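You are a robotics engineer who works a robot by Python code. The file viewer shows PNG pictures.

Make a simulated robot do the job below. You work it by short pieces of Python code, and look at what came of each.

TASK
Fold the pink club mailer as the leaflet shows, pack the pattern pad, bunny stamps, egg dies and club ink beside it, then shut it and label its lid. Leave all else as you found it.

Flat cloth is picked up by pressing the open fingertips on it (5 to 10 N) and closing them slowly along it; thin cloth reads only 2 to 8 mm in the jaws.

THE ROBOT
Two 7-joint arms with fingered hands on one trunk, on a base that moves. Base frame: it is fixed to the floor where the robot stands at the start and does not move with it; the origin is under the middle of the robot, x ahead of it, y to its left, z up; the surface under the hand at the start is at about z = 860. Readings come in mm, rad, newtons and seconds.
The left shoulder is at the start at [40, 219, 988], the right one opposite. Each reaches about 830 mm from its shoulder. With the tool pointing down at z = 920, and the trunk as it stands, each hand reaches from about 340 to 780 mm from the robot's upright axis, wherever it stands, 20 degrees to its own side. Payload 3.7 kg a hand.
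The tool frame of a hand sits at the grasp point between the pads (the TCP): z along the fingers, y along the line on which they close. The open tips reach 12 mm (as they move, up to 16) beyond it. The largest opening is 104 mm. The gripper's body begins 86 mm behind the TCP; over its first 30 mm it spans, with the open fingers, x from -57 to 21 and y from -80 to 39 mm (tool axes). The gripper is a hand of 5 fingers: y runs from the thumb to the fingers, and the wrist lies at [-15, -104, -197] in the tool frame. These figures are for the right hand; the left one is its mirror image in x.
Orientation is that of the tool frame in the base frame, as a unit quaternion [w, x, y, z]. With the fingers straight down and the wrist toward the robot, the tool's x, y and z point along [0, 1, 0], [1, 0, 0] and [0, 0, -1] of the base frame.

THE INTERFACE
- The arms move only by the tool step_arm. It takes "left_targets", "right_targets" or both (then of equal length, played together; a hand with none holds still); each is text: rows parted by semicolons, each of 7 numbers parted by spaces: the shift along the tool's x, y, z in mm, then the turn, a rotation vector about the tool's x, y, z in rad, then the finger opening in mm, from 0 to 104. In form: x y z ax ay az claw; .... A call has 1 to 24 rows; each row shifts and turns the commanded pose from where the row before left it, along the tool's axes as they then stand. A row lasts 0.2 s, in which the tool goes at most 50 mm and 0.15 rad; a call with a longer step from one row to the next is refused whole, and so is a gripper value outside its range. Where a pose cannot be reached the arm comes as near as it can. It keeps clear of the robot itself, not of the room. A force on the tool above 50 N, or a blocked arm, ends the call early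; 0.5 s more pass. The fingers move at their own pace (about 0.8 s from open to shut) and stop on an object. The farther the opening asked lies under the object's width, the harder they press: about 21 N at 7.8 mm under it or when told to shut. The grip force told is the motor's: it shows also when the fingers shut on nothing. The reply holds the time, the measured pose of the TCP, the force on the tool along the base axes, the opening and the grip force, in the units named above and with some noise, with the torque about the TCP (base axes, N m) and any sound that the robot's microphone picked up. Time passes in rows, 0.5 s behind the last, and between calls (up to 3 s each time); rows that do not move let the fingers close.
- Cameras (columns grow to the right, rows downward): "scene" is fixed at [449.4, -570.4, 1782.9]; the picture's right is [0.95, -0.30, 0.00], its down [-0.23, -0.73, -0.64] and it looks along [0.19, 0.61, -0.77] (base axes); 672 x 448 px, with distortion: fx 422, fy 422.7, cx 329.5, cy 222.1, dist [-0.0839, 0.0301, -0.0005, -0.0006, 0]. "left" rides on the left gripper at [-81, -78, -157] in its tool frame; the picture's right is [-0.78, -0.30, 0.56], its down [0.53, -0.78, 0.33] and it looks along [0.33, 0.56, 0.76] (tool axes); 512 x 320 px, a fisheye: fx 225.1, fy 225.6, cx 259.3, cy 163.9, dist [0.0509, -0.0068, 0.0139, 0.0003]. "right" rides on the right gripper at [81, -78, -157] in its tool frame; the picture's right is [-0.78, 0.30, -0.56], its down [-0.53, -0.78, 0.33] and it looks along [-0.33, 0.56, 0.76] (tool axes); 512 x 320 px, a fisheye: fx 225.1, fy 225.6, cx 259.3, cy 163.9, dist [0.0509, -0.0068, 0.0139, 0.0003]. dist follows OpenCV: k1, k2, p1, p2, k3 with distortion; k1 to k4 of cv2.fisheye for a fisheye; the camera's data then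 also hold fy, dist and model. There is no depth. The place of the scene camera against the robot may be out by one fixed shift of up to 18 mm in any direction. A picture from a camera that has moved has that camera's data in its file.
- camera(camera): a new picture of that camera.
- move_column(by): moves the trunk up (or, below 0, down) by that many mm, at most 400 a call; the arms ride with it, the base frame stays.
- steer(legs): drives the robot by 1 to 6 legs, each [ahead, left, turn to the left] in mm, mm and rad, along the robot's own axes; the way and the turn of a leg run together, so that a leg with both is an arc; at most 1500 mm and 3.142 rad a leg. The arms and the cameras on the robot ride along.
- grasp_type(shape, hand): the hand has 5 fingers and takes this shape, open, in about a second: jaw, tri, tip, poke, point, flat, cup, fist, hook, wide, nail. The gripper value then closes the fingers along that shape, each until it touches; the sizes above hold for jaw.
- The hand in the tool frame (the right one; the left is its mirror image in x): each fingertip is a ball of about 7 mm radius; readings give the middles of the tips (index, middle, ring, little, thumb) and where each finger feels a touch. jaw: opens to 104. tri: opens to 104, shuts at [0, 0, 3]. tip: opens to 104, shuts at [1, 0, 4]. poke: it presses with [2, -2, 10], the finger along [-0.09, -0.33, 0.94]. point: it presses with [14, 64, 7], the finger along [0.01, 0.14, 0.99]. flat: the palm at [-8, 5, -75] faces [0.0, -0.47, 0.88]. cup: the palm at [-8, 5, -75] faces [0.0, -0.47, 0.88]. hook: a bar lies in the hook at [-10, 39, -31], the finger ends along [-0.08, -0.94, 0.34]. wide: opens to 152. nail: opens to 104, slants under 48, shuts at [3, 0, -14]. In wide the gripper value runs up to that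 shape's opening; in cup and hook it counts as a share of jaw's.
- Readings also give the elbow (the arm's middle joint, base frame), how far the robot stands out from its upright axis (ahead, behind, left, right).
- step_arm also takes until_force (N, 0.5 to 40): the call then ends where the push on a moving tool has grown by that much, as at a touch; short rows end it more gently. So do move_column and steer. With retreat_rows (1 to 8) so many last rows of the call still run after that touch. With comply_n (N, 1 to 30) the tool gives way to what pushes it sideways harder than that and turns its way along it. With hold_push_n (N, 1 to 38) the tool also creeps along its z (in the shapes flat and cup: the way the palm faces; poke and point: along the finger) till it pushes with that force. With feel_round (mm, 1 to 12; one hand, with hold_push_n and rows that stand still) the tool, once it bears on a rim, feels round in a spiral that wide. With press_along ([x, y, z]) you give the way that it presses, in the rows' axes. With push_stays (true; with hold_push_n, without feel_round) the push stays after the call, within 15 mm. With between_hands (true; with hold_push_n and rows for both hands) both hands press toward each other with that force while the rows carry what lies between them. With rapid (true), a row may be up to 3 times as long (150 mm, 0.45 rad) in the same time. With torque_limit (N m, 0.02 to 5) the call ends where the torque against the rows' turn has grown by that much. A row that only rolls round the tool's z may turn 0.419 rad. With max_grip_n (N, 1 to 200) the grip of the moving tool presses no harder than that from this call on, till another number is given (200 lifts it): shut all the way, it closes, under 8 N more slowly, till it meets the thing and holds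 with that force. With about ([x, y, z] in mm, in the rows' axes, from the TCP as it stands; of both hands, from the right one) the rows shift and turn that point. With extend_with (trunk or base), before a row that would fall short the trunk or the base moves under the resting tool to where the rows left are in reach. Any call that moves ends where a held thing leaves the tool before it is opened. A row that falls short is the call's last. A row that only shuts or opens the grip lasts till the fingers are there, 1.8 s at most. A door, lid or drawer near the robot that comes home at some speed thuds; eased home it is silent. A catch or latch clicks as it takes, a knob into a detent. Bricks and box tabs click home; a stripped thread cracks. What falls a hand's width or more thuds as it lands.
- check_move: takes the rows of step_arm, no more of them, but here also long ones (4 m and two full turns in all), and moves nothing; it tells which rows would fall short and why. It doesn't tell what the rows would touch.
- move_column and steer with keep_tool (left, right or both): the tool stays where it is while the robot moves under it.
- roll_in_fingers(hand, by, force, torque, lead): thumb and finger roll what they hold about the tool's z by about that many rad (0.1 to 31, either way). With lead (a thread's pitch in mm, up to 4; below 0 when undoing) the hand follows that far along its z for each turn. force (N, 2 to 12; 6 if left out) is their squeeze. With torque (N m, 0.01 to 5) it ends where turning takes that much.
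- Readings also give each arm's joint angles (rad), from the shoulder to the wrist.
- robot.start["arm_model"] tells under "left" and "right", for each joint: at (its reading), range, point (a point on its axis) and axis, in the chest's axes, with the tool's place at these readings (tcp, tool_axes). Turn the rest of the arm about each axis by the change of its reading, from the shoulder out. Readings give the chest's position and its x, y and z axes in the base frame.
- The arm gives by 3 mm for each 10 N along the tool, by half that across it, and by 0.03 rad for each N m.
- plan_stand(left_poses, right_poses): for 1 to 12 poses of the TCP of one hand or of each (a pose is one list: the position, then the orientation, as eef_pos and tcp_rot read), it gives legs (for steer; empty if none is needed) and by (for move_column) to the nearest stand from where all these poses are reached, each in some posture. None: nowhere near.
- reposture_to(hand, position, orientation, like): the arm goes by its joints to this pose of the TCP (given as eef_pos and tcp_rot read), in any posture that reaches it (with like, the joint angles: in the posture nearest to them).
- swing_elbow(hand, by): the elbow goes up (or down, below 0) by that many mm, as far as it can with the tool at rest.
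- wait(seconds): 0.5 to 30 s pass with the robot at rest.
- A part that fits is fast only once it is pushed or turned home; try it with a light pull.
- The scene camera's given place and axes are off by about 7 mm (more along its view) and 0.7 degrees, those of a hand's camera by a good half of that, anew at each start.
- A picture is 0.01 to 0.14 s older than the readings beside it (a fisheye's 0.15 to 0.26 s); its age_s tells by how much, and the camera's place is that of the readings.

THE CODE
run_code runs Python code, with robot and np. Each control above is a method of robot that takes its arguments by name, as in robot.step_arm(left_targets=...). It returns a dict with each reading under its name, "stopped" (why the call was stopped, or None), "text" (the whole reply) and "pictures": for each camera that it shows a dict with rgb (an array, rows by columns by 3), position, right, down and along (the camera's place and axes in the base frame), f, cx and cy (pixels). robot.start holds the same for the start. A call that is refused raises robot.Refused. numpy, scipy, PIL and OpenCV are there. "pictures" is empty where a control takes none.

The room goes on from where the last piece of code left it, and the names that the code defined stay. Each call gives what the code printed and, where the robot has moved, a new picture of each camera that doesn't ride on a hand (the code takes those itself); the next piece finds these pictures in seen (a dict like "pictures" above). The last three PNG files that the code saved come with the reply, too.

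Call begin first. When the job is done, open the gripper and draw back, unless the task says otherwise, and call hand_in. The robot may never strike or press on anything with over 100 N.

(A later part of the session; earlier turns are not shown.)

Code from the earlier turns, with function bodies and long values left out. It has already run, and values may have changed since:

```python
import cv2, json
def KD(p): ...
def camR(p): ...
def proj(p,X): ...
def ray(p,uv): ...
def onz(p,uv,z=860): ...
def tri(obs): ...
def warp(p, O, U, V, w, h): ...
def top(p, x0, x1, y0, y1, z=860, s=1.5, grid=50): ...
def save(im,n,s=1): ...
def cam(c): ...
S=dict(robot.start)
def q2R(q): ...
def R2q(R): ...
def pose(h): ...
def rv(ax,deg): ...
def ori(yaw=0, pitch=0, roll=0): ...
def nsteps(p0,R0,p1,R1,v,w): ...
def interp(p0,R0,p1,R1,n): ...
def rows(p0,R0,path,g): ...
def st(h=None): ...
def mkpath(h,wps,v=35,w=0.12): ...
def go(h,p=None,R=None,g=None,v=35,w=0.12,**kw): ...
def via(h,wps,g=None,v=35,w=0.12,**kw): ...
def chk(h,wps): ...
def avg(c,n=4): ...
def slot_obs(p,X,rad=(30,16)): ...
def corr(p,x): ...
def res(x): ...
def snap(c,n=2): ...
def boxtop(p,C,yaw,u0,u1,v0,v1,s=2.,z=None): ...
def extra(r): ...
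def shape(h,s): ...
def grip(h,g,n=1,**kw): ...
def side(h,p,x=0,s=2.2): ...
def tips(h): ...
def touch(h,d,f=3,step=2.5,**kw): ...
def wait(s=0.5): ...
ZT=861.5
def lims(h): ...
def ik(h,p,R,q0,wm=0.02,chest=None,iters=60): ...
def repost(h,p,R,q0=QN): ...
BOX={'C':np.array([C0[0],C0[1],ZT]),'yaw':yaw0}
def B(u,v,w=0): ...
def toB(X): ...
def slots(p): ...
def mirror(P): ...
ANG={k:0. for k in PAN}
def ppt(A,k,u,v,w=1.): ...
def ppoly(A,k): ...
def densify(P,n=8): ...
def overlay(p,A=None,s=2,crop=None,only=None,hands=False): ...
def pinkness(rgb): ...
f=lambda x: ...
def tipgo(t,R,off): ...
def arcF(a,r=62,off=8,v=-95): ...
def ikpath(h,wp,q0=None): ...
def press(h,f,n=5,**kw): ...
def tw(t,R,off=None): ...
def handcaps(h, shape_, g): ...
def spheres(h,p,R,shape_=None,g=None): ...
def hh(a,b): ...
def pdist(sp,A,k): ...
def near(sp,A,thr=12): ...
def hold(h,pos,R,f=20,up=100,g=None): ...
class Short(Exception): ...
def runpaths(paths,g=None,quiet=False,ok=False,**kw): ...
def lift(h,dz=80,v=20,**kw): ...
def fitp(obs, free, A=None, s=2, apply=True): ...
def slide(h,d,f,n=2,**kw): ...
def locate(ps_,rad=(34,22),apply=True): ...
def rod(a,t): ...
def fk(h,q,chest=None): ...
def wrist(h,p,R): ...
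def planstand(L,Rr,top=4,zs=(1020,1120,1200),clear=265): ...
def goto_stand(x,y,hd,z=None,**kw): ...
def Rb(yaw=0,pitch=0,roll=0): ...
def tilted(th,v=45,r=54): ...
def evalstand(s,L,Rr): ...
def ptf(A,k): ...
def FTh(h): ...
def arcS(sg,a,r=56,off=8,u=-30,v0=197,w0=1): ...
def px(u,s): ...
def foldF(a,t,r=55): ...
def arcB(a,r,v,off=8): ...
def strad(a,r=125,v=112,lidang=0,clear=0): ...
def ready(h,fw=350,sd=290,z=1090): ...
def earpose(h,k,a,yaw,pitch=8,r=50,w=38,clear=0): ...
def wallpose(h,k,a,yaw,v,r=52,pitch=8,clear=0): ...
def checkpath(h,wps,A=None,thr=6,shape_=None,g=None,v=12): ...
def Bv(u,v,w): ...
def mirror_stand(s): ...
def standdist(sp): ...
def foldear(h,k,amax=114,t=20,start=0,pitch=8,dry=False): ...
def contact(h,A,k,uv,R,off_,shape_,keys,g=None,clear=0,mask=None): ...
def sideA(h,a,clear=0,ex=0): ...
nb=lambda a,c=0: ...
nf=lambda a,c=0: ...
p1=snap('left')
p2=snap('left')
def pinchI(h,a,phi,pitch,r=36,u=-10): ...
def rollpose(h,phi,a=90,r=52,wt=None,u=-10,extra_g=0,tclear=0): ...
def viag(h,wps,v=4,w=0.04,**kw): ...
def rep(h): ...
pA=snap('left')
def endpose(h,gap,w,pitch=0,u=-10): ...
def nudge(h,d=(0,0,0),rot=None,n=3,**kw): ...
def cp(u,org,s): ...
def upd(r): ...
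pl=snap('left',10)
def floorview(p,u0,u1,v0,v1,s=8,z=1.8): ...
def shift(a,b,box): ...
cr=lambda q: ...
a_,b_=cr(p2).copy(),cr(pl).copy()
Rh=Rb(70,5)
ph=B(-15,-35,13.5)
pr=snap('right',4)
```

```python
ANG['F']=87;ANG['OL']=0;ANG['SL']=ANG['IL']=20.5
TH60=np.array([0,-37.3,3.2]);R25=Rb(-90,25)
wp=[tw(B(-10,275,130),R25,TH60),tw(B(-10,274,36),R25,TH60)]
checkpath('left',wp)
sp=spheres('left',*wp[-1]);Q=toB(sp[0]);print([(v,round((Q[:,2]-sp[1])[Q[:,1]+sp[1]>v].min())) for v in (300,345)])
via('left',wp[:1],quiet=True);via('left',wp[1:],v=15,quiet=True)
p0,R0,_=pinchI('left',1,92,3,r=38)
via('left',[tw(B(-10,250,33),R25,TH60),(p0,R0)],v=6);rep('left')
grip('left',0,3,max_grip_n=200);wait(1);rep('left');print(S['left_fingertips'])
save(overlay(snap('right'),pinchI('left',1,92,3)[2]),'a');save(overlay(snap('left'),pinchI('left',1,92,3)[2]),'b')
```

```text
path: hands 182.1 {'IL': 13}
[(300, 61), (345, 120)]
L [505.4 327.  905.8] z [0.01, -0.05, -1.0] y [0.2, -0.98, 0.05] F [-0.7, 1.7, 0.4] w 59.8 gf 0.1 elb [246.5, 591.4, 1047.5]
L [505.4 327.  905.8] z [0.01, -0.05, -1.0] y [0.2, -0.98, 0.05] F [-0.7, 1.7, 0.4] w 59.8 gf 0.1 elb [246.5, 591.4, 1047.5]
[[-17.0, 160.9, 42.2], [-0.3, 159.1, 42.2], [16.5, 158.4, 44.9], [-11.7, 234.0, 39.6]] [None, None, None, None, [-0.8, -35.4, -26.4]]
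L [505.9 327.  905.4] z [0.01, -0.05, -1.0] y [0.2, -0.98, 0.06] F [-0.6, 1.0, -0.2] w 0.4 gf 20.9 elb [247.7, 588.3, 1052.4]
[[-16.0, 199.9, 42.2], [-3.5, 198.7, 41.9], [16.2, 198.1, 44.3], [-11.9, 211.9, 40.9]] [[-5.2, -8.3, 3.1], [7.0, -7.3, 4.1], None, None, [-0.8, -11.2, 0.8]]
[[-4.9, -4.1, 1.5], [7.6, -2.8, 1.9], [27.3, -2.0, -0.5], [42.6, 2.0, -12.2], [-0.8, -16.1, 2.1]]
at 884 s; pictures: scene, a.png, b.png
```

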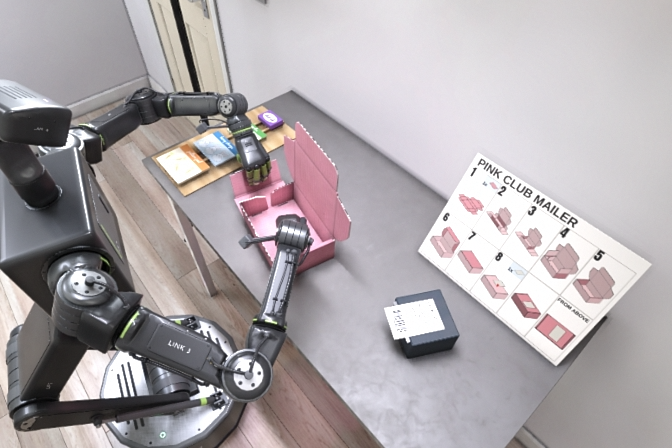

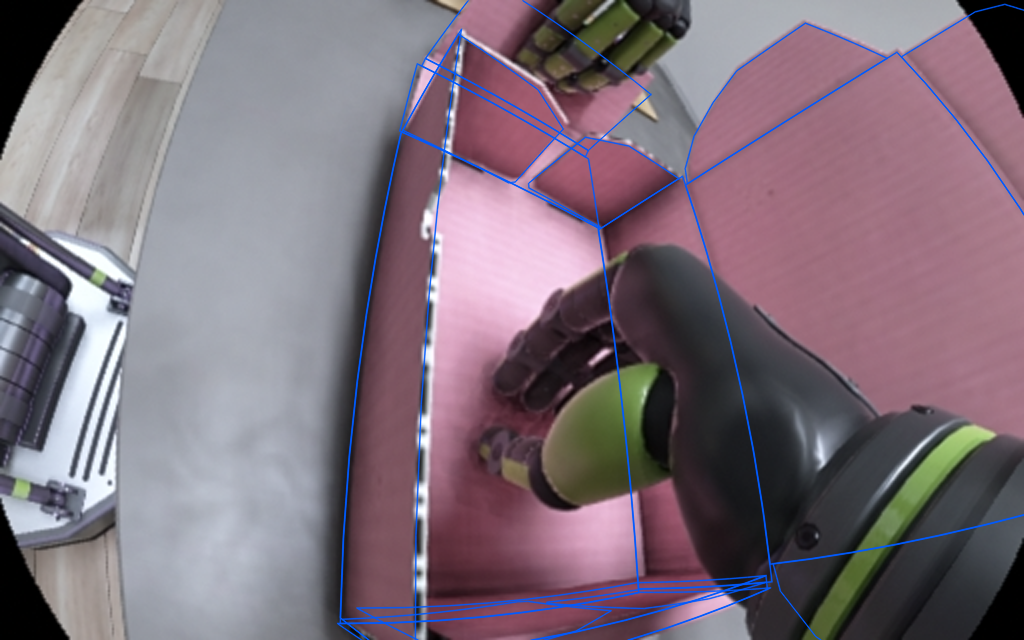

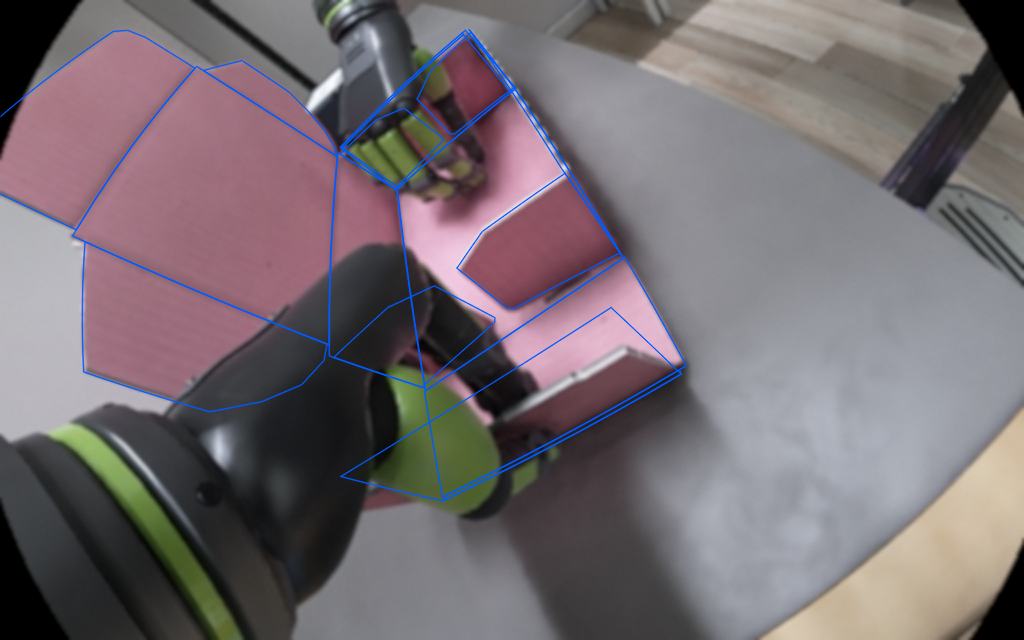

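```python
grip('left',0,2,max_grip_n=10);print(S['left_fingertips'])
ft=np.array(S['left_fingertips']);OFF=np.array([0,(ft[:2,1].mean()+ft[4,1])/2,0]);print(OFF)
def PL(a,phi,pt):
    p,R,A=pinchI('left',a,phi,pt,r=38);return p-R@OFF,R
spr=spheres('right',*pose('right'))
sq=[(2,84,3),(15,94,-3),(30,104,-10),(50,116,-19),(65,121,-23),(78,125,-26),(89,128,-28)]
print([hh(spheres('left',*PL(*q),'jaw',4),spr) for q in sq]);ikpath('left',[PL(*sq[0]),PL(*sq[-1])])
via('left',[PL(*q) for q in sq[:4]],v=5,w=0.04);wait()
save(overlay(snap('right'),pinchI('left',*sq[3])[2]),'a')
via('left',[PL(*q) for q in sq[4:]],v=5,w=0.04);wait(20);st('left')
save(overlay(snap('right'),pinchI('left',*sq[-1])[2]),'b')
via('left',[PL(*q) for q in [(78,125,-26),(68,123,-25)]],v=5,w=0.04)
grip('left',50,3,max_grip_n=200)
p,R=pose('left');go('left',p-R[:,2]*60,R,v=10,ok='lift')
go('left',B(-10,200,190),Rb(-90,10),quiet=True);wait()
ANG['OL']=68;ANG['SL']=ANG['IL']=27
pr=snap('right');save(overlay(pr),'c')
```

```text
[[-4.9, -4.1, 1.5], [10.6, -2.9, 2.7], [27.3, -2.0, -0.5], [42.6, 2.0, -12.2], [-1.2, -17.0, 1.9]]
[  0.  -10.2   0. ]
[np.float64(127.9), np.float64(117.6), np.float64(102.3), np.float64(76.4), np.float64(57.4), np.float64(39.6), np.float64(23.5)]
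[507.7 323.4 907.5] [1.19, 0.79, -1.08, 1.66, 1.81, -1.3, -0.79] err 0.0 0.0 m 0.71 [ 251.4  582.8 1037.2]
[528.7 219.9 967.8] [1.7, 0.27, -1.51, 1.4, 1.74, -1.54, -0.4] err 0.0 0.0 m 0.47 [ 362.6  451.  1156.2]
L [519.1 275.4 954.5] z [-0.06, 0.32, -0.94] y [0.19, -0.93, -0.33] F [-2.1, 0.4, -0.7] w 0.6 gf 10.5 elb [330.5, 521.2, 1106.9]
L [529.3 220.2 967.1] z [-0.1, 0.45, -0.89] y [0.18, -0.87, -0.47] F [-0.9, 3.1, -4.6] w 0.4 gf 10.0 elb [365.9, 447.3, 1133.7]
L [529.1 220.1 967.2] z [-0.1, 0.45, -0.89] y [0.18, -0.87, -0.47] F [-0.3, 4.3, -5.1] w 0.1 gf 10.4 elb [367.5, 449.8, 1133.0]
L [523.7 248.8 966.8] z [-0.08, 0.42, -0.9] y [0.17, -0.89, -0.43] F [-0.3, -0.9, -2.4] w 0.1 gf 10.6 elb [351.0, 481.0, 1126.0]
L [ 526.9  222.7 1021.3] z [-0.08, 0.42, -0.9] y [0.17, -0.89, -0.43] F [-0.9, 0.1, 0.1] w 50.3 gf 0.0 elb [358.3, 452.8, 1160.6]
at 921 s; pictures: scene, a.png, b.png, c.png
```

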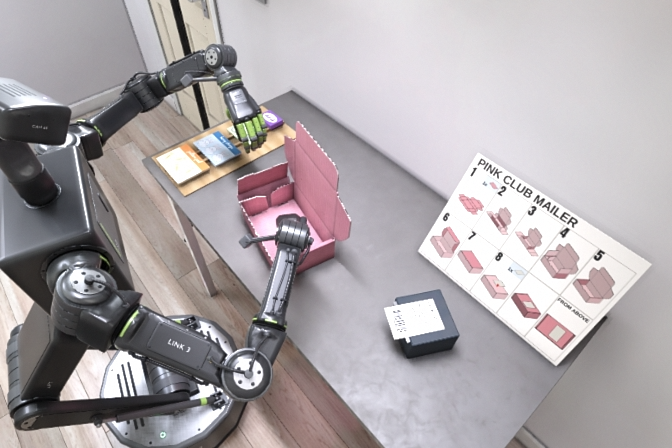

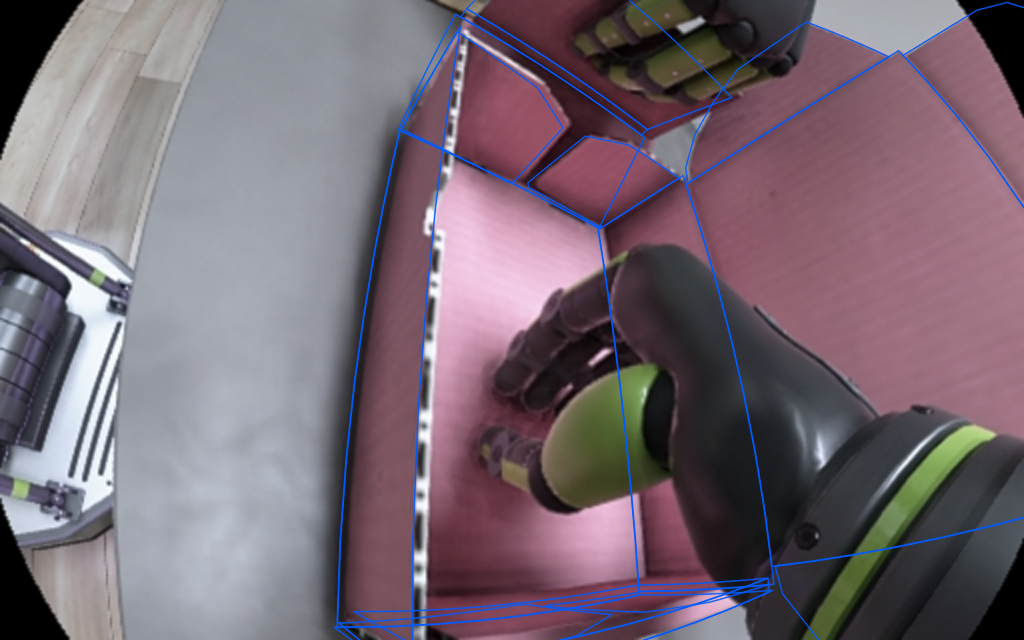

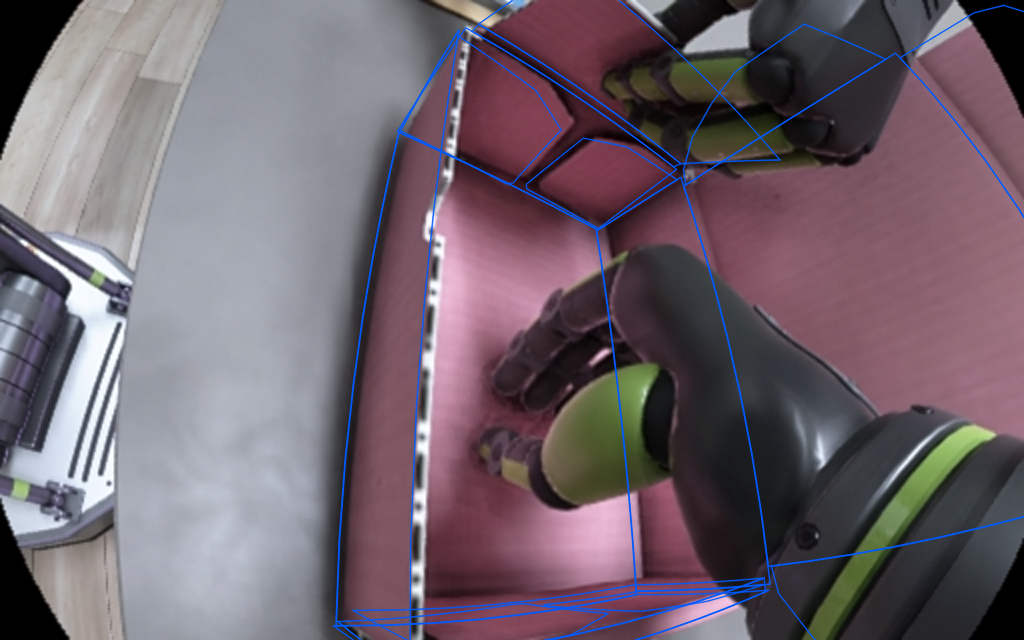

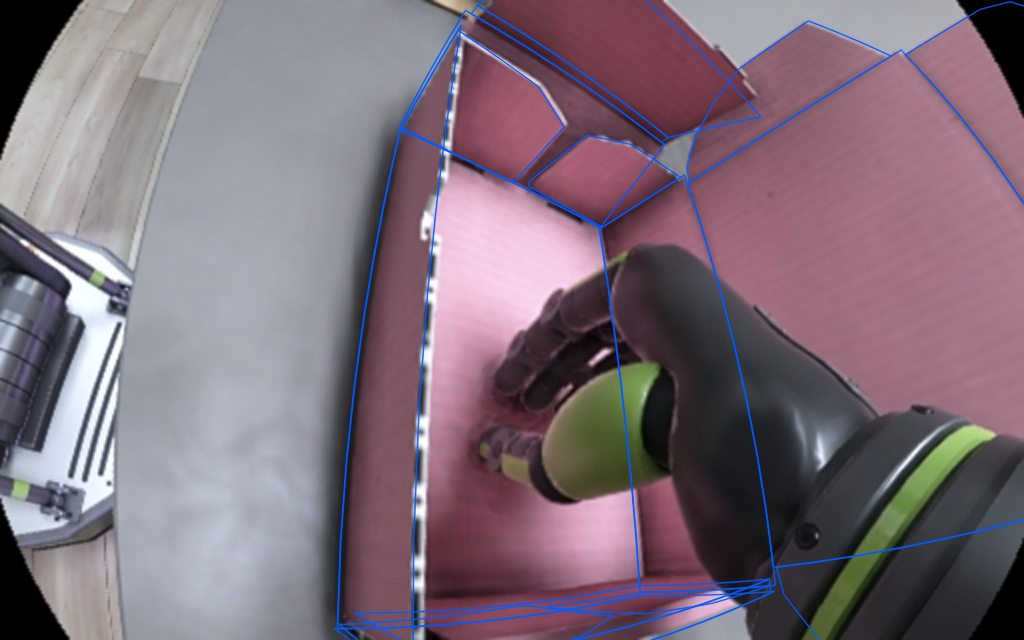

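```python
ANG['OL']=67;ANG['SL']=ANG['IL']=24;ANG['FL']=95
R40=Rb(-90,42);TH104=np.array([0,-59.3,2.])
A90=dict(ANG,OL=90)
p0=tipgo(ppt(A90,'OL',-10,119.5+53,1-8.4),R40,TH104);pa=p0+Bv(0,28,-7)
print(near(spheres('left',pa,R40,'jaw',104),ANG,25));print(near(spheres('left',p0,R40,'jaw',104),A90,25),hh(spheres('left',p0,R40,'jaw',104),spr))
wp=[(pa+Bv(0,45,75),R40),(pa+Bv(0,10,15),R40),(pa,R40)];checkpath('left',wp,shape_='jaw',g=104)
via('left',wp[:1],g=104)
r=upd(robot.swing_elbow(hand='left',by=50));extra(r);st('left');print(S['left_joint angles'])
```

```text
OL 7@[0, -59, 2]; SL 7@[-2, -52, -22]; IL 8@[-2, -52, -22] | low 40
FL 8@[0, -59, 2]; BL 15@[0, -59, 2]; OL -0@[0, -59, 2]; SL 8@[-2, -52, -22]; IL 11@[-2, -52, -22] | low 47 40.0
  path: hands 60.9 {'OL': 7, 'SL': 7, 'IL': 8}
L [ 511.7  293.8 1025.6] z [0.13, -0.66, -0.74] y [0.15, -0.73, 0.67] F [0.2, 0.8, 0.1] w 98.5 gf 0.0 elb [221.8, 595.8, 1007.7]
L [ 511.5  292.  1025.3] z [0.13, -0.65, -0.75] y [0.15, -0.73, 0.67] F [0.4, 0.3, 0.4] w 98.5 gf 0.1 elb [219.3, 610.2, 1055.1]
[1.225, 0.932, -1.121, 1.63, 2.578, -0.983, -1.211]
at 923 s; pictures: scene
```

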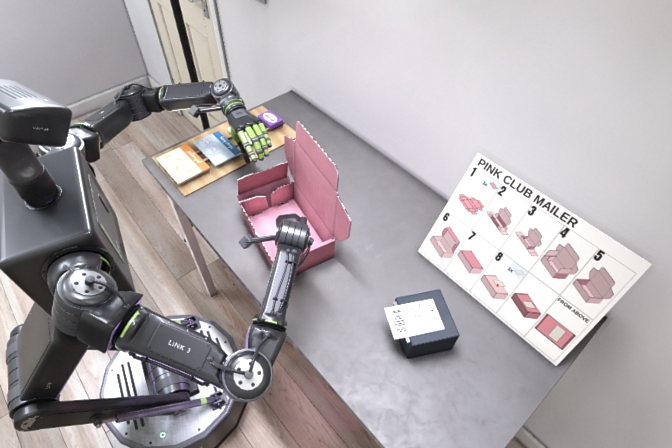

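```python
via('left',wp[1:2],v=12);assert S['left_elbow'][2]>965
via('left',wp[2:],v=8);assert S['left_elbow'][2]>960
go('left',p0,R40,v=4)
pA=snap('right')
p,R,g,A,pt=rollpose('left',158);print(pt,g)
viag('left',[rollpose('left',f,r=50)[:3] for f in (160,180)]);wait();rep('left')
pB=snap('right')
viag('left',[rollpose('left',f,r=50)[:3] for f in (195,210,225)]);wait();rep('left')
save(overlay(pA,A90),'a');save(overlay(pB,rollpose('left',180)[3]),'b');save(overlay(snap('right'),rollpose('left',225)[3]),'c')
```

```text
L [521.2 256.7 963.8] z [0.13, -0.65, -0.75] y [0.15, -0.73, 0.67] F [-0.3, 0.0, 0.3] w 98.5 gf 0.0 elb [232.8, 589.9, 1015.8]
L [524.3 245.1 951.9] z [0.14, -0.66, -0.74] y [0.15, -0.72, 0.67] F [0.2, 0.1, -0.3] w 98.5 gf 0.2 elb [233.7, 584.2, 1010.7]
L [528.8 218.9 953.9] z [0.12, -0.66, -0.74] y [0.15, -0.73, 0.67] F [-0.3, 2.0, -0.2] w 97.6 gf 0.1 elb [249.8, 572.2, 1004.4]
43.299216983341616 63.57853920361632
L [526.7 233.2 937.2] z [0.1, -0.48, -0.87] y [0.17, -0.86, 0.49] F [-1.5, 4.7, 4.0] w 78.2 gf 17.9 elb [260.6, 582.4, 1040.9]
L [526.9 233.6 937.2] z [0.1, -0.48, -0.87] y [0.17, -0.85, 0.49] F [-0.4, 5.5, 2.9] w 76.6 gf 21.0 elb [254.9, 579.3, 1040.6]
[[-14.5, 59.6, 93.2], [2.5, 61.7, 92.6], [18.5, 61.3, 98.6], [-9.3, 139.0, 49.8]] [[-7.8, 42.0, -25.3], None, None, None, [-0.1, -42.0, 5.0]]
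L [525.9 234.4 911.3] z [0.02, -0.12, -0.99] y [0.19, -0.97, 0.12] F [0.2, 4.9, 9.7] w 68.7 gf 20.9 elb [298.0, 558.4, 1092.4]
L [525.8 234.3 911.5] z [0.02, -0.12, -0.99] y [0.2, -0.97, 0.13] F [-0.3, 4.6, 8.9] w 71.2 gf 20.9 elb [298.0, 558.4, 1092.4]
[[-15.9, 59.0, 50.2], [1.4, 59.0, 51.2], [17.4, 56.3, 56.5], [-9.6, 140.0, 41.3]] [[-8.5, 40.1, -26.2], None, None, None, [-1.6, -38.0, -24.7]]
at 934 s; pictures: scene, a.png, b.png, c.png
```

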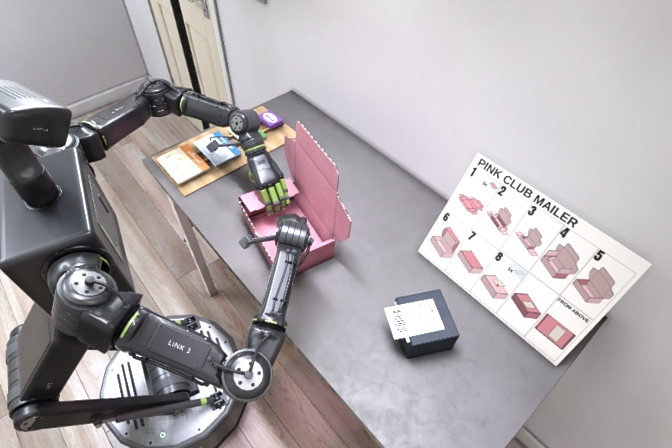

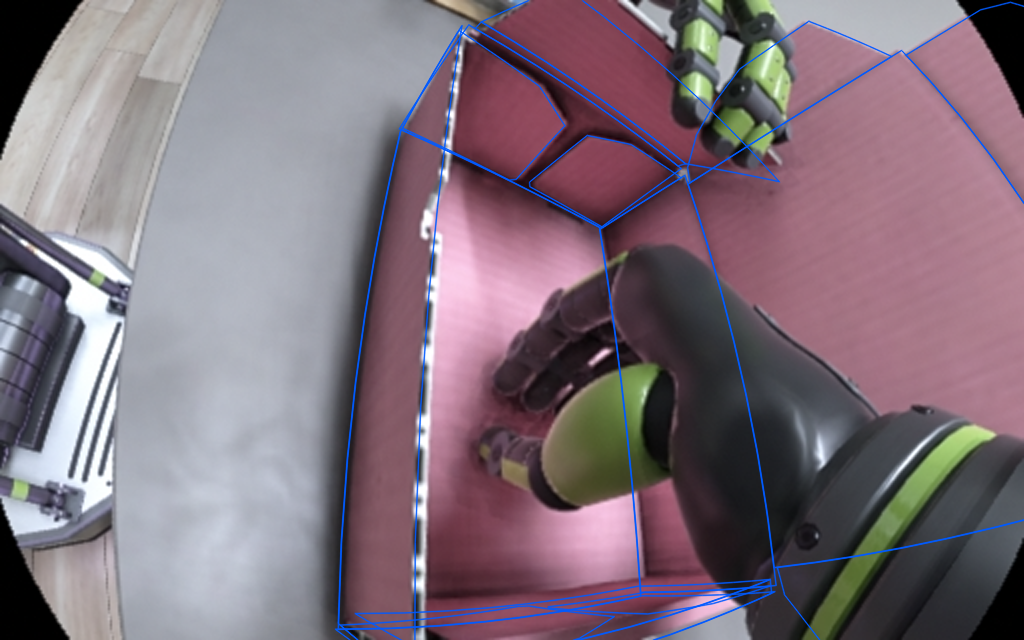

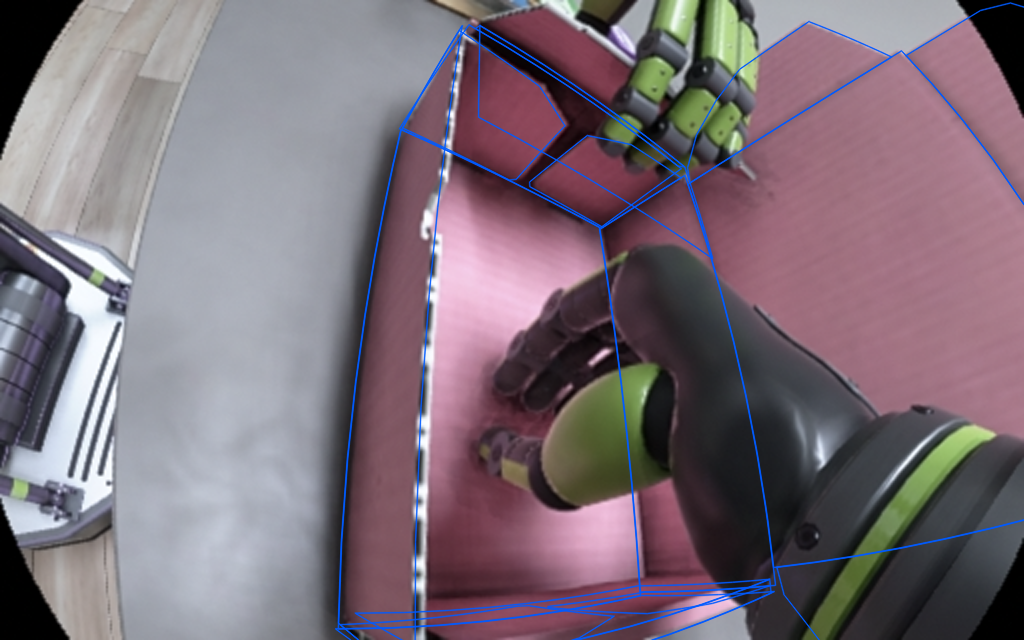

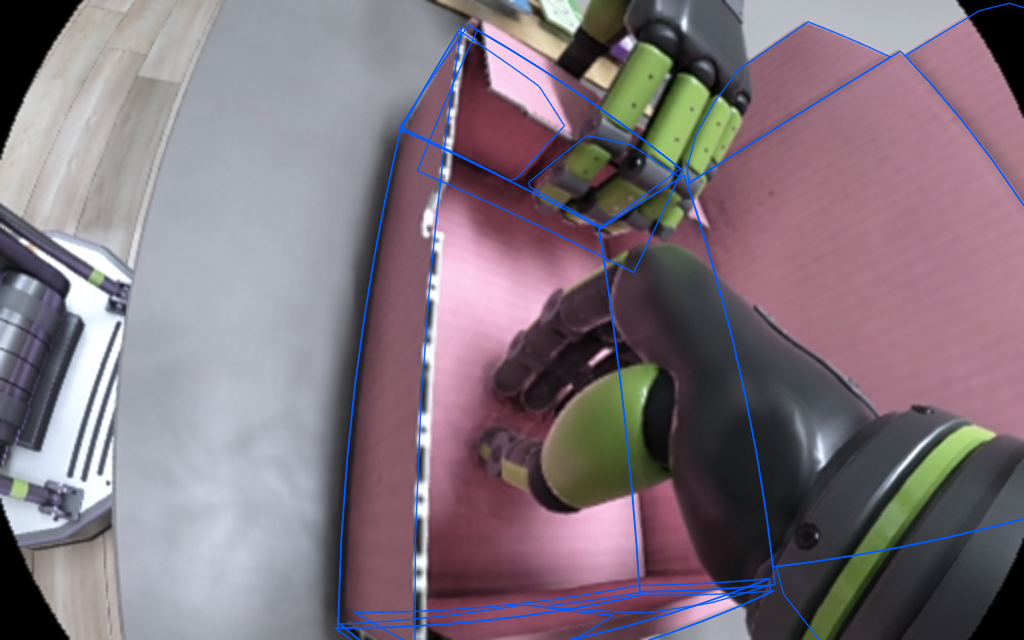

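```python
grip('left',104,3)
p,R=pose('left');go('left',p+Bv(0,5,60),R,v=6,ok='lift');go('left',p+Bv(0,40,120),Rb(-90,20),v=12,ok='lift');wait(1)
pr=snap('right');pl=snap('left')
A=dict(ANG,OL=67,SL=35,IL=35)
save(overlay(pr,A),'a');save(overlay(pl,A),'b')
```

```text
L [524.5 236.  969.6] z [0.02, -0.13, -0.99] y [0.19, -0.97, 0.13] F [-0.1, -0.2, 0.0] w 96.4 gf 0.2 elb [293.9, 559.7, 1115.1]
L [ 517.5  274.9 1031.5] z [0.07, -0.34, -0.94] y [0.18, -0.92, 0.34] F [0.4, -0.5, -0.5] w 96.4 gf 0.1 elb [259.5, 589.9, 1107.6]
at 943 s; pictures: scene, a.png, b.png
```

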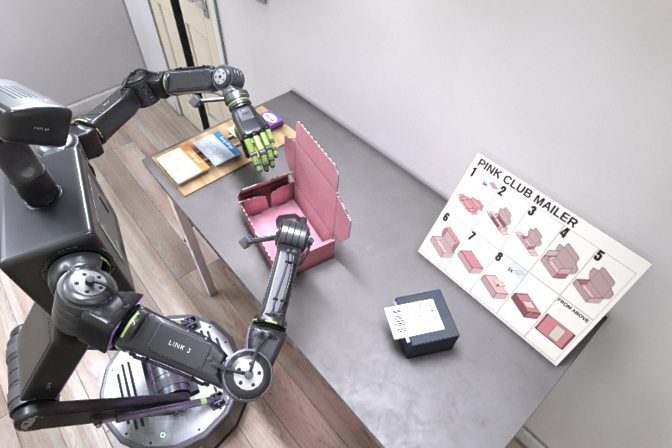

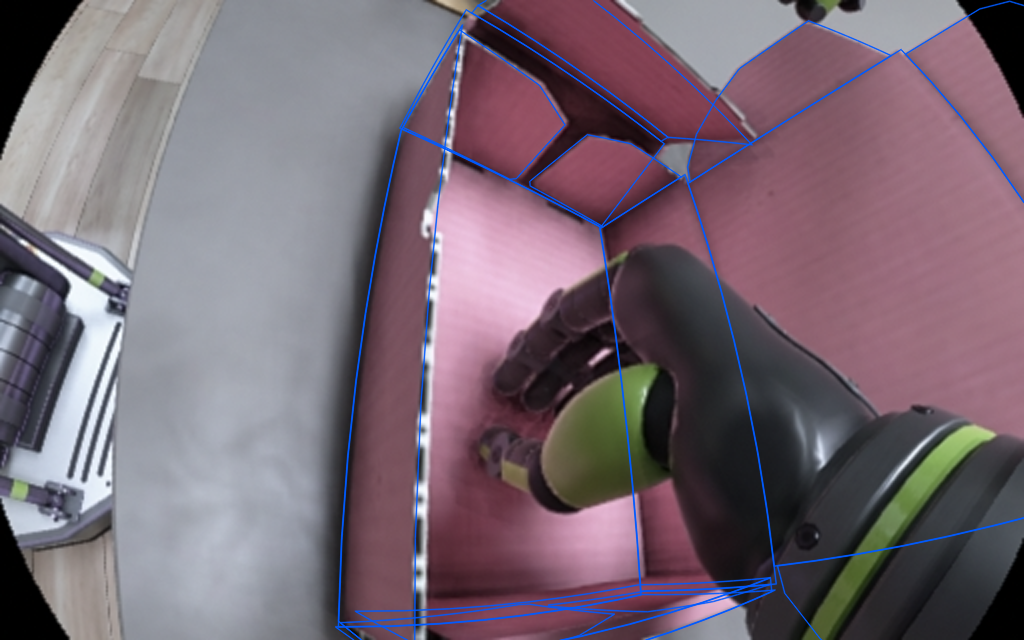

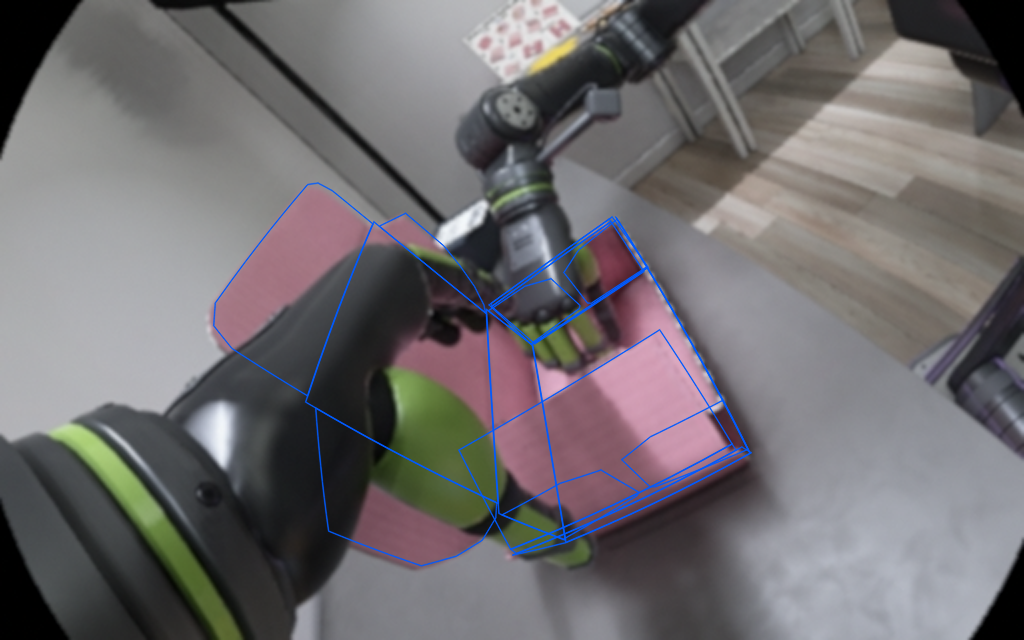

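```python
ANG['OL']=66;ANG['SL']=ANG['IL']=34
p1_,R48,g48,A_,pt=rollpose('left',150,r=48);print(pt,g48)
TH=np.array([0,-55.5,2.])
p0=tipgo(ppt(dict(ANG,OL=90),'OL',-10,119.5+53,1-8.4),R48,TH);pa=p0+Bv(0,29,-7)
wp=[(pa+Bv(0,35,70),R48),(pa+Bv(0,10,15),R48),(pa,R48)];checkpath('left',wp,shape_='jaw',g=96)
print(near(spheres('left',p1_,R48,'jaw',g48),dict(ANG,OL=90),20))
via('left',wp[:2],v=12);assert S['left_elbow'][2]>960
via('left',wp[2:],v=8);assert S['left_elbow'][2]>955
go('left',p0,R48,v=4)
viag('left',[(p1_,R48,g48)],v=2.5);rep('left')
pA=snap('right')
viag('left',[rollpose('left',f,r=48)[:3] for f in (165,180)]);wait();rep('left')
save(overlay(pA,dict(ANG,OL=90)),'a');save(overlay(snap('right'),rollpose('left',180)[3]),'b')
```

```text
49.46634893651598 60.59561470964254
  path: hands 77.3 {'OL': 7, 'SL': 10, 'IL': 6}
FL 9@[0, -38, 2]; BL 16@[0, -38, 2]; OL 1@[0, -38, 2]; SL 13@[0, -38, -3]; IL 7@[11, 37, 3] | low 48
L [517.8 264.1 966.2] z [0.15, -0.74, -0.65] y [0.14, -0.64, 0.76] F [-0.1, 0.3, 1.1] w 96.4 gf 0.3 elb [218.1, 579.8, 977.4]
L [522.5 254.7 953.1] z [0.15, -0.74, -0.65] y [0.12, -0.64, 0.76] F [0.1, -0.5, 0.4] w 96.4 gf 0.1 elb [219.3, 575.2, 965.6]
L [526.8 227.4 959.1] z [0.15, -0.75, -0.65] y [0.13, -0.64, 0.76] F [-0.9, 1.1, 0.0] w 96.5 gf 0.1 elb [234.0, 566.0, 966.7]
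L [526.1 240.  947.1] z [0.16, -0.74, -0.65] y [0.14, -0.64, 0.76] F [-0.6, 0.6, 0.0] w 91.3 gf 5.3 elb [228.2, 568.8, 964.5]
L [526.1 240.  947.1] z [0.16, -0.74, -0.65] y [0.14, -0.64, 0.76] F [-0.6, 0.6, 0.0] w 91.3 gf 5.3 elb [228.2, 568.8, 964.5]
[[-13.9, 71.8, 119.0], [2.8, 68.5, 122.7], [18.7, 75.7, 122.6], [-9.3, 133.6, 47.7]] [None, None, None, None, [0.3, -41.2, 9.5]]
L [526.  230.1 934.3] z [0.1, -0.5, -0.86] y [0.17, -0.84, 0.51] F [-0.2, 1.0, 0.5] w 80.7 gf 4.6 elb [255.1, 574.8, 1016.6]
L [526.  230.1 934.3] z [0.1, -0.5, -0.86] y [0.17, -0.84, 0.51] F [-0.9, 0.8, 0.1] w 79.9 gf 4.8 elb [255.1, 574.8, 1016.6]
[[-17.3, 56.9, 91.1], [0.5, 53.5, 94.4], [16.4, 60.2, 95.2], [-11.1, 130.6, 48.6]] [[-6.0, 41.1, 9.5], None, None, None, [-0.3, -35.5, 7.6]]
at 955 s; pictures: scene, a.png, b.png
```

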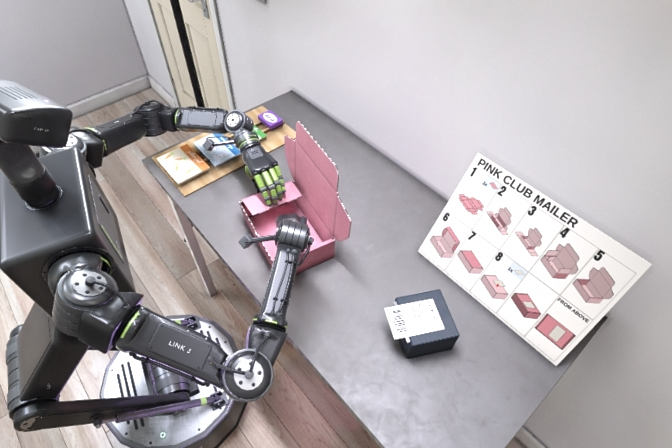

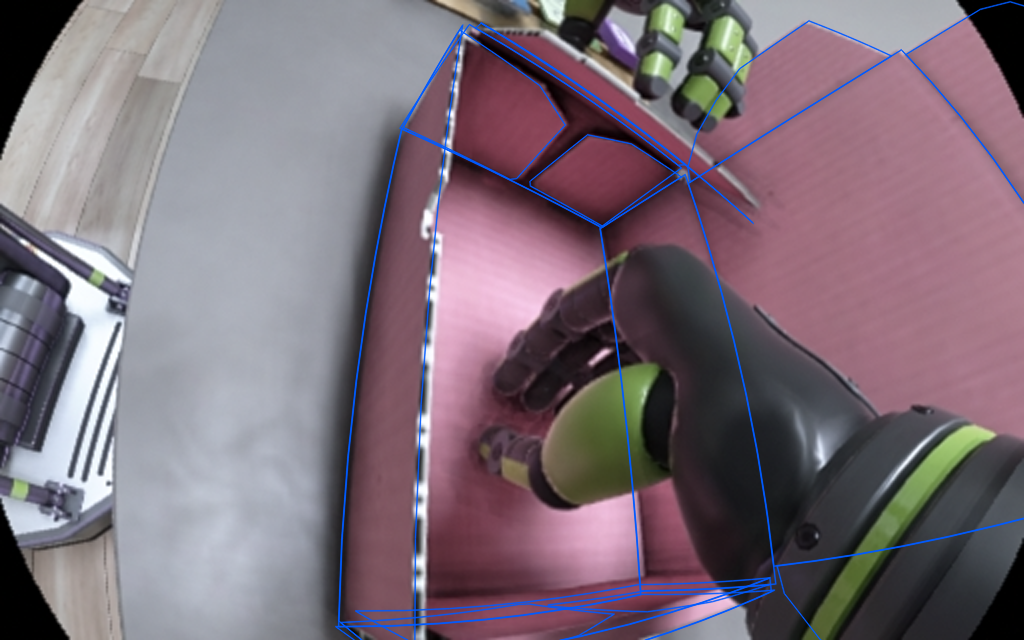

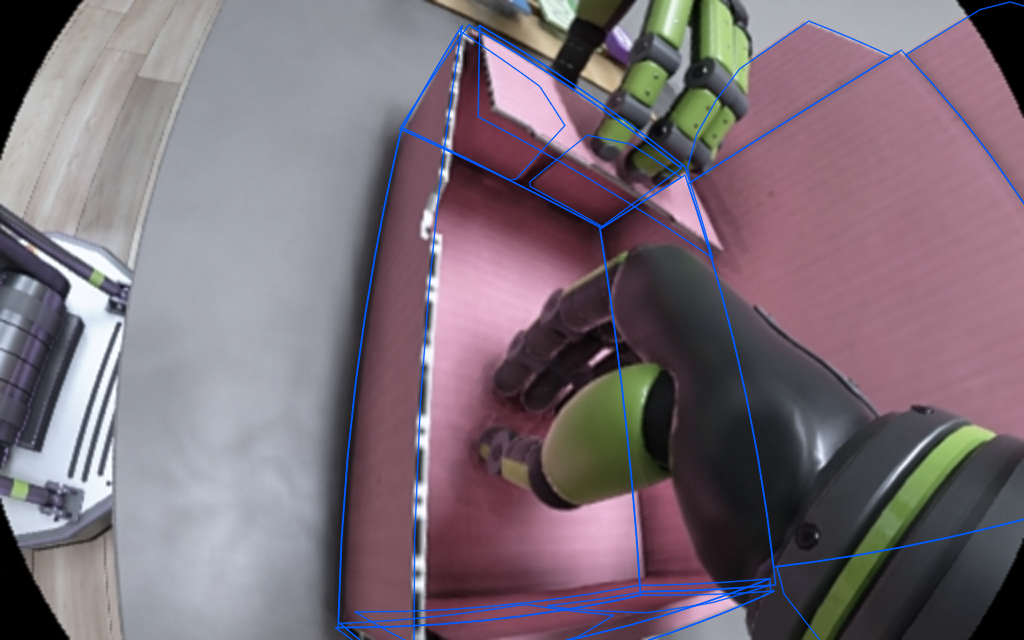

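```python
def radius(h):
    t=toB(tips(h))[0];sg=1 if h=='left' else -1;return np.hypot(114-sg*t[1],t[2]-75)
for f in (190,200,212,225):
    viag('left',[rollpose('left',f,r=47)[:3]],quiet=True);wait();print(f,round(radius('left')),S['left_gripper_width'],S['left_grasp_force'],toB(tips('left'))[[0,4]].round(1).tolist(),S['left_contact_force'])
    assert radius('left')<67
save(overlay(snap('right'),rollpose('left',225)[3]),'b')
```

```text
190 48 57.5 5.4 [[-14.9, 66.4, 78.1], [-9.0, 129.9, 49.4]] [0.5, 0.3, 0.4]
200 48 53.5 1.4 [[-15.7, 66.2, 70.9], [-10.4, 131.2, 48.5]] [0.2, 2.7, 2.1]
212 47 49.3 4.7 [[-15.3, 69.0, 61.4], [-8.3, 130.0, 46.1]] [-0.3, 4.0, 4.3]
225 45 44.2 10.0 [[-17.0, 75.7, 51.3], [-10.9, 129.4, 41.4]] [-1.1, 5.7, 3.2]
at 962 s; pictures: scene, b.png
```

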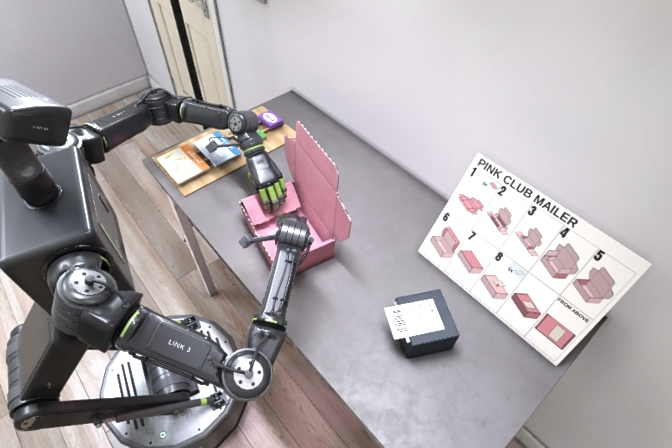

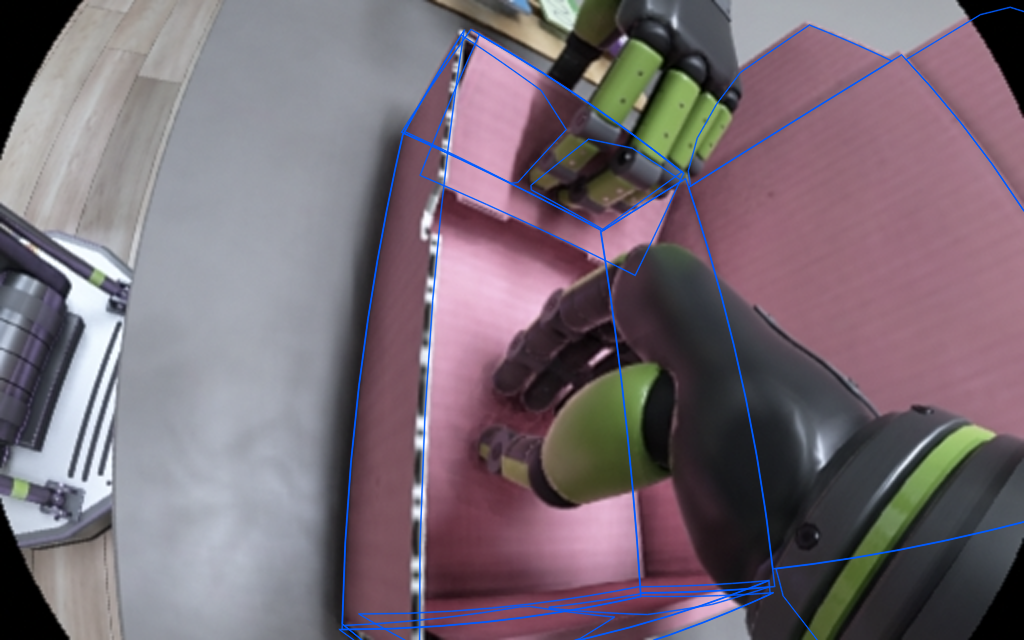

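```python
viag('left',[rollpose('left',238,r=50)[:3],endpose('left',30,26)],quiet=True);rep('left')
p,R,g=endpose('left',30,13);go('left',p,R,v=3,quiet=True);rep('left')
p,R,g=endpose('left',22,13)
viag('left',[(p,R,22)],quiet=True);r=grip('left',0,20);rep('left')
save(snap('right',4)['rgb'][0:160,200:400],'a',5)
```

```text
L [524.2 239.2 892.1] z [0.0, 0.0, -1.0] y [0.2, -0.98, -0.0] F [-1.8, 8.2, 7.4] w 37.1 gf 11.6 elb [306.1, 546.0, 1072.8]
[[-15.9, 85.5, 27.6], [0.8, 79.7, 27.5], [16.7, 83.0, 30.0], [-10.7, 129.5, 28.5]] [[-5.8, 16.3, 4.7], None, None, None, [-0.6, -17.7, 1.7]]
L [524.4 239.2 874.7] z [-0.0, 0.01, -1.0] y [0.2, -0.98, -0.01] F [-1.0, 6.0, 5.2] w 38.0 gf 12.0 elb [305.4, 539.7, 1065.9]
[[-16.5, 82.5, 9.4], [0.6, 78.2, 9.7], [16.9, 82.9, 12.4], [-9.5, 130.8, 12.0]] [[-5.7, 17.8, 5.2], None, None, None, [1.4, -19.1, 1.9]]
L [523.8 242.7 875.5] z [0.0, -0.0, -1.0] y [0.19, -0.98, 0.0] F [0.5, 9.5, 0.8] w 27.5 gf 21.0 elb [301.6, 544.6, 1063.2]
[[-17.1, 90.3, 11.4], [0.4, 89.9, 12.1], [16.6, 90.8, 14.2], [-10.4, 128.1, 12.3]] [[-6.1, 13.8, 4.8], [11.4, 14.6, 2.3], [26.7, 12.8, 1.6], None, [-0.2, -13.8, 2.4]]
at 970 s; pictures: scene, a.png
```

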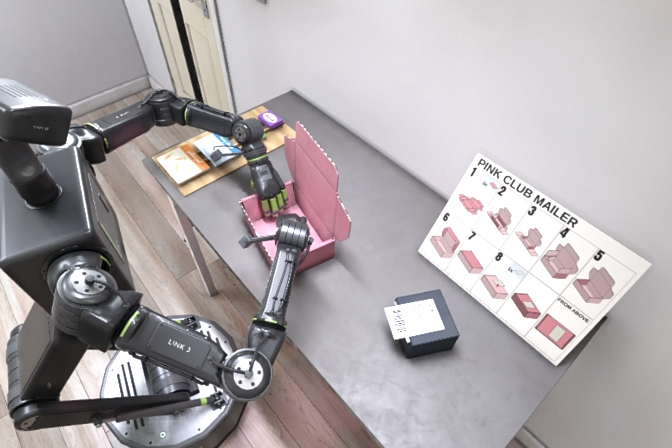

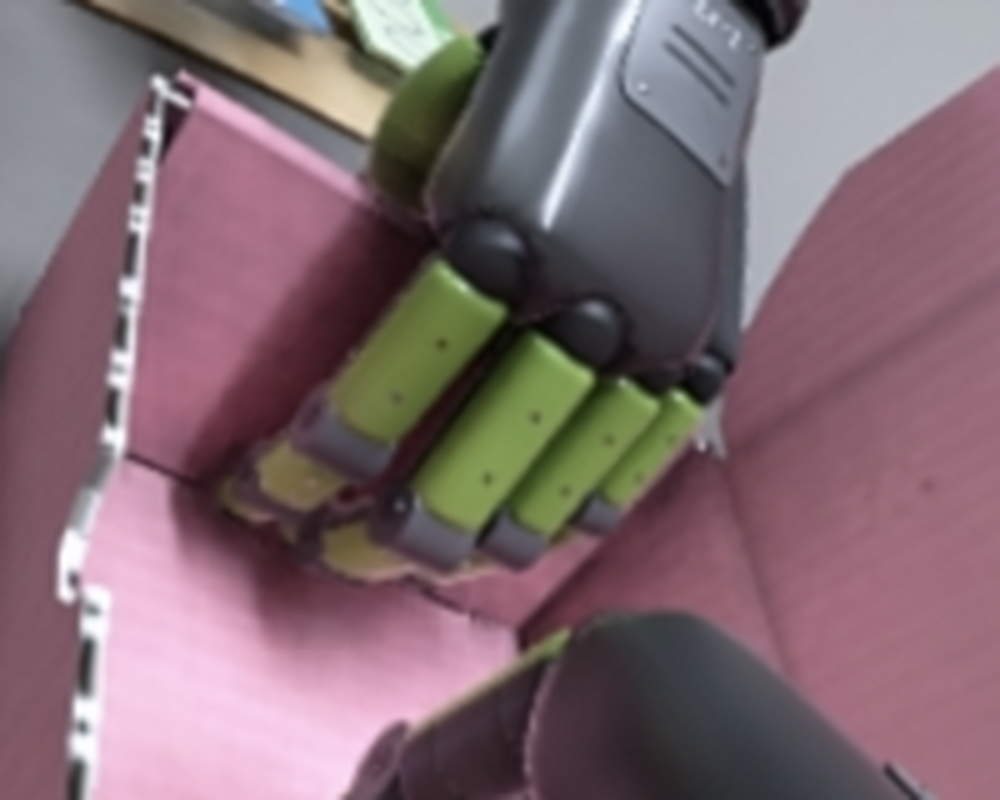

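```python
wait(2);rep('left');st('right')
nudge('left',(0,1.5,2));wait(1);rep('left')
nudge('left',(0,1.5,0.7));wait(1);rep('left')
```

```text
L [523.8 241.9 875.5] z [-0.0, -0.0, -1.0] y [0.19, -0.98, 0.0] F [0.5, 7.1, -0.1] w 27.4 gf 21.1 elb [301.6, 544.6, 1063.2]
[[-17.3, 89.5, 11.4], [0.0, 90.2, 13.3], [16.8, 90.5, 15.0], [-10.1, 126.5, 11.9]] [[-7.1, 14.2, 4.0], [11.7, 13.4, 4.0], [26.4, 13.1, 0.7], None, [0.1, -13.6, 1.6]]
R [551.  100.  876.9] z [0.02, 0.08, -1.0] y [0.15, 0.99, 0.08] F [-0.1, -4.1, 17.9] w 14.9 gf 0.1 elb [389.0, -263.8, 999.7]
L [523.3 243.5 876.1] z [-0.0, -0.0, -1.0] y [0.19, -0.98, 0.0] F [-1.0, 6.9, -0.1] w 21.9 gf 21.0 elb [300.7, 548.2, 1065.0]
[[-16.4, 94.7, 10.6], [0.9, 93.8, 12.9], [16.7, 93.6, 15.4], [-11.1, 127.8, 12.8]] [[-5.8, 12.3, 5.6], [10.7, 11.4, 3.1], None, None, [0.5, -11.6, 1.8]]
L [523.5 245.  876.5] z [-0.0, -0.0, -1.0] y [0.19, -0.98, 0.0] F [-0.9, 7.3, 0.6] w 20.5 gf 20.6 elb [301.5, 547.9, 1064.5]
[[-16.4, 96.3, 12.6], [0.9, 94.2, 13.7], [17.2, 95.0, 15.8], [-10.0, 127.4, 12.3]] [[-6.3, 11.7, 3.7], [11.3, 10.9, 2.8], None, None, [-0.3, -10.0, 2.2]]
at 977 s; pictures: scene
```

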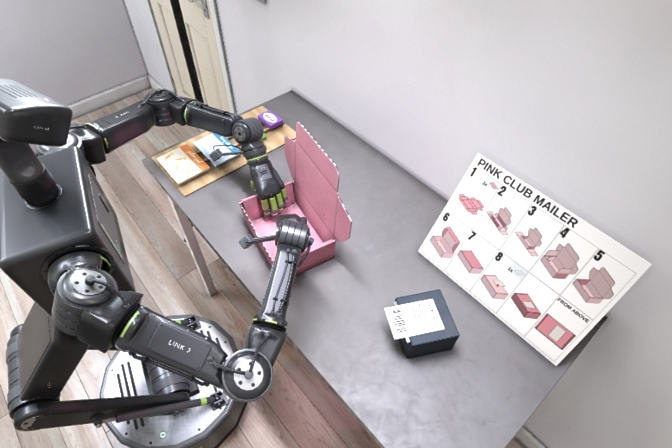

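```python
uax=Bv(1,0,0)
nudge('left',(0,1.5,1.0),rot=rv(uax,-3));wait(1);rep('left')
nudge('left',(0,1.5,0.7),rot=rv(uax,-3));wait(1);rep('left');st('right')
```

```text
L [524.  246.4 877.2] z [0.01, -0.05, -1.0] y [0.2, -0.98, 0.05] F [-0.5, 6.3, -0.4] w 17.7 gf 21.1 elb [295.3, 553.2, 1056.8]
[[-16.6, 100.5, 13.5], [1.6, 99.7, 15.2], [18.0, 96.5, 17.4], [-9.5, 127.7, 12.5]] [[-6.6, 9.4, 4.3], [11.7, 9.8, 1.5], None, None, [-0.3, -9.2, 1.3]]
L [523.5 248.6 876.8] z [0.01, -0.1, -0.99] y [0.19, -0.98, 0.1] F [-1.3, 6.6, 0.3] w 13.5 gf 20.9 elb [287.0, 557.9, 1052.5]
[[-15.5, 104.2, 12.9], [0.9, 103.4, 15.8], [17.9, 98.7, 17.8], [-9.2, 126.7, 11.9]] [[-6.4, 6.3, 3.0], [10.9, 6.8, 0.4], None, None, [0.6, -6.9, 3.3]]
R [549.7  98.7 876.6] z [0.02, 0.08, -1.0] y [0.15, 0.99, 0.08] F [-0.3, -6.3, 17.6] w 14.9 gf 0.0 elb [389.0, -263.8, 999.7]
at 982 s; pictures: scene
```

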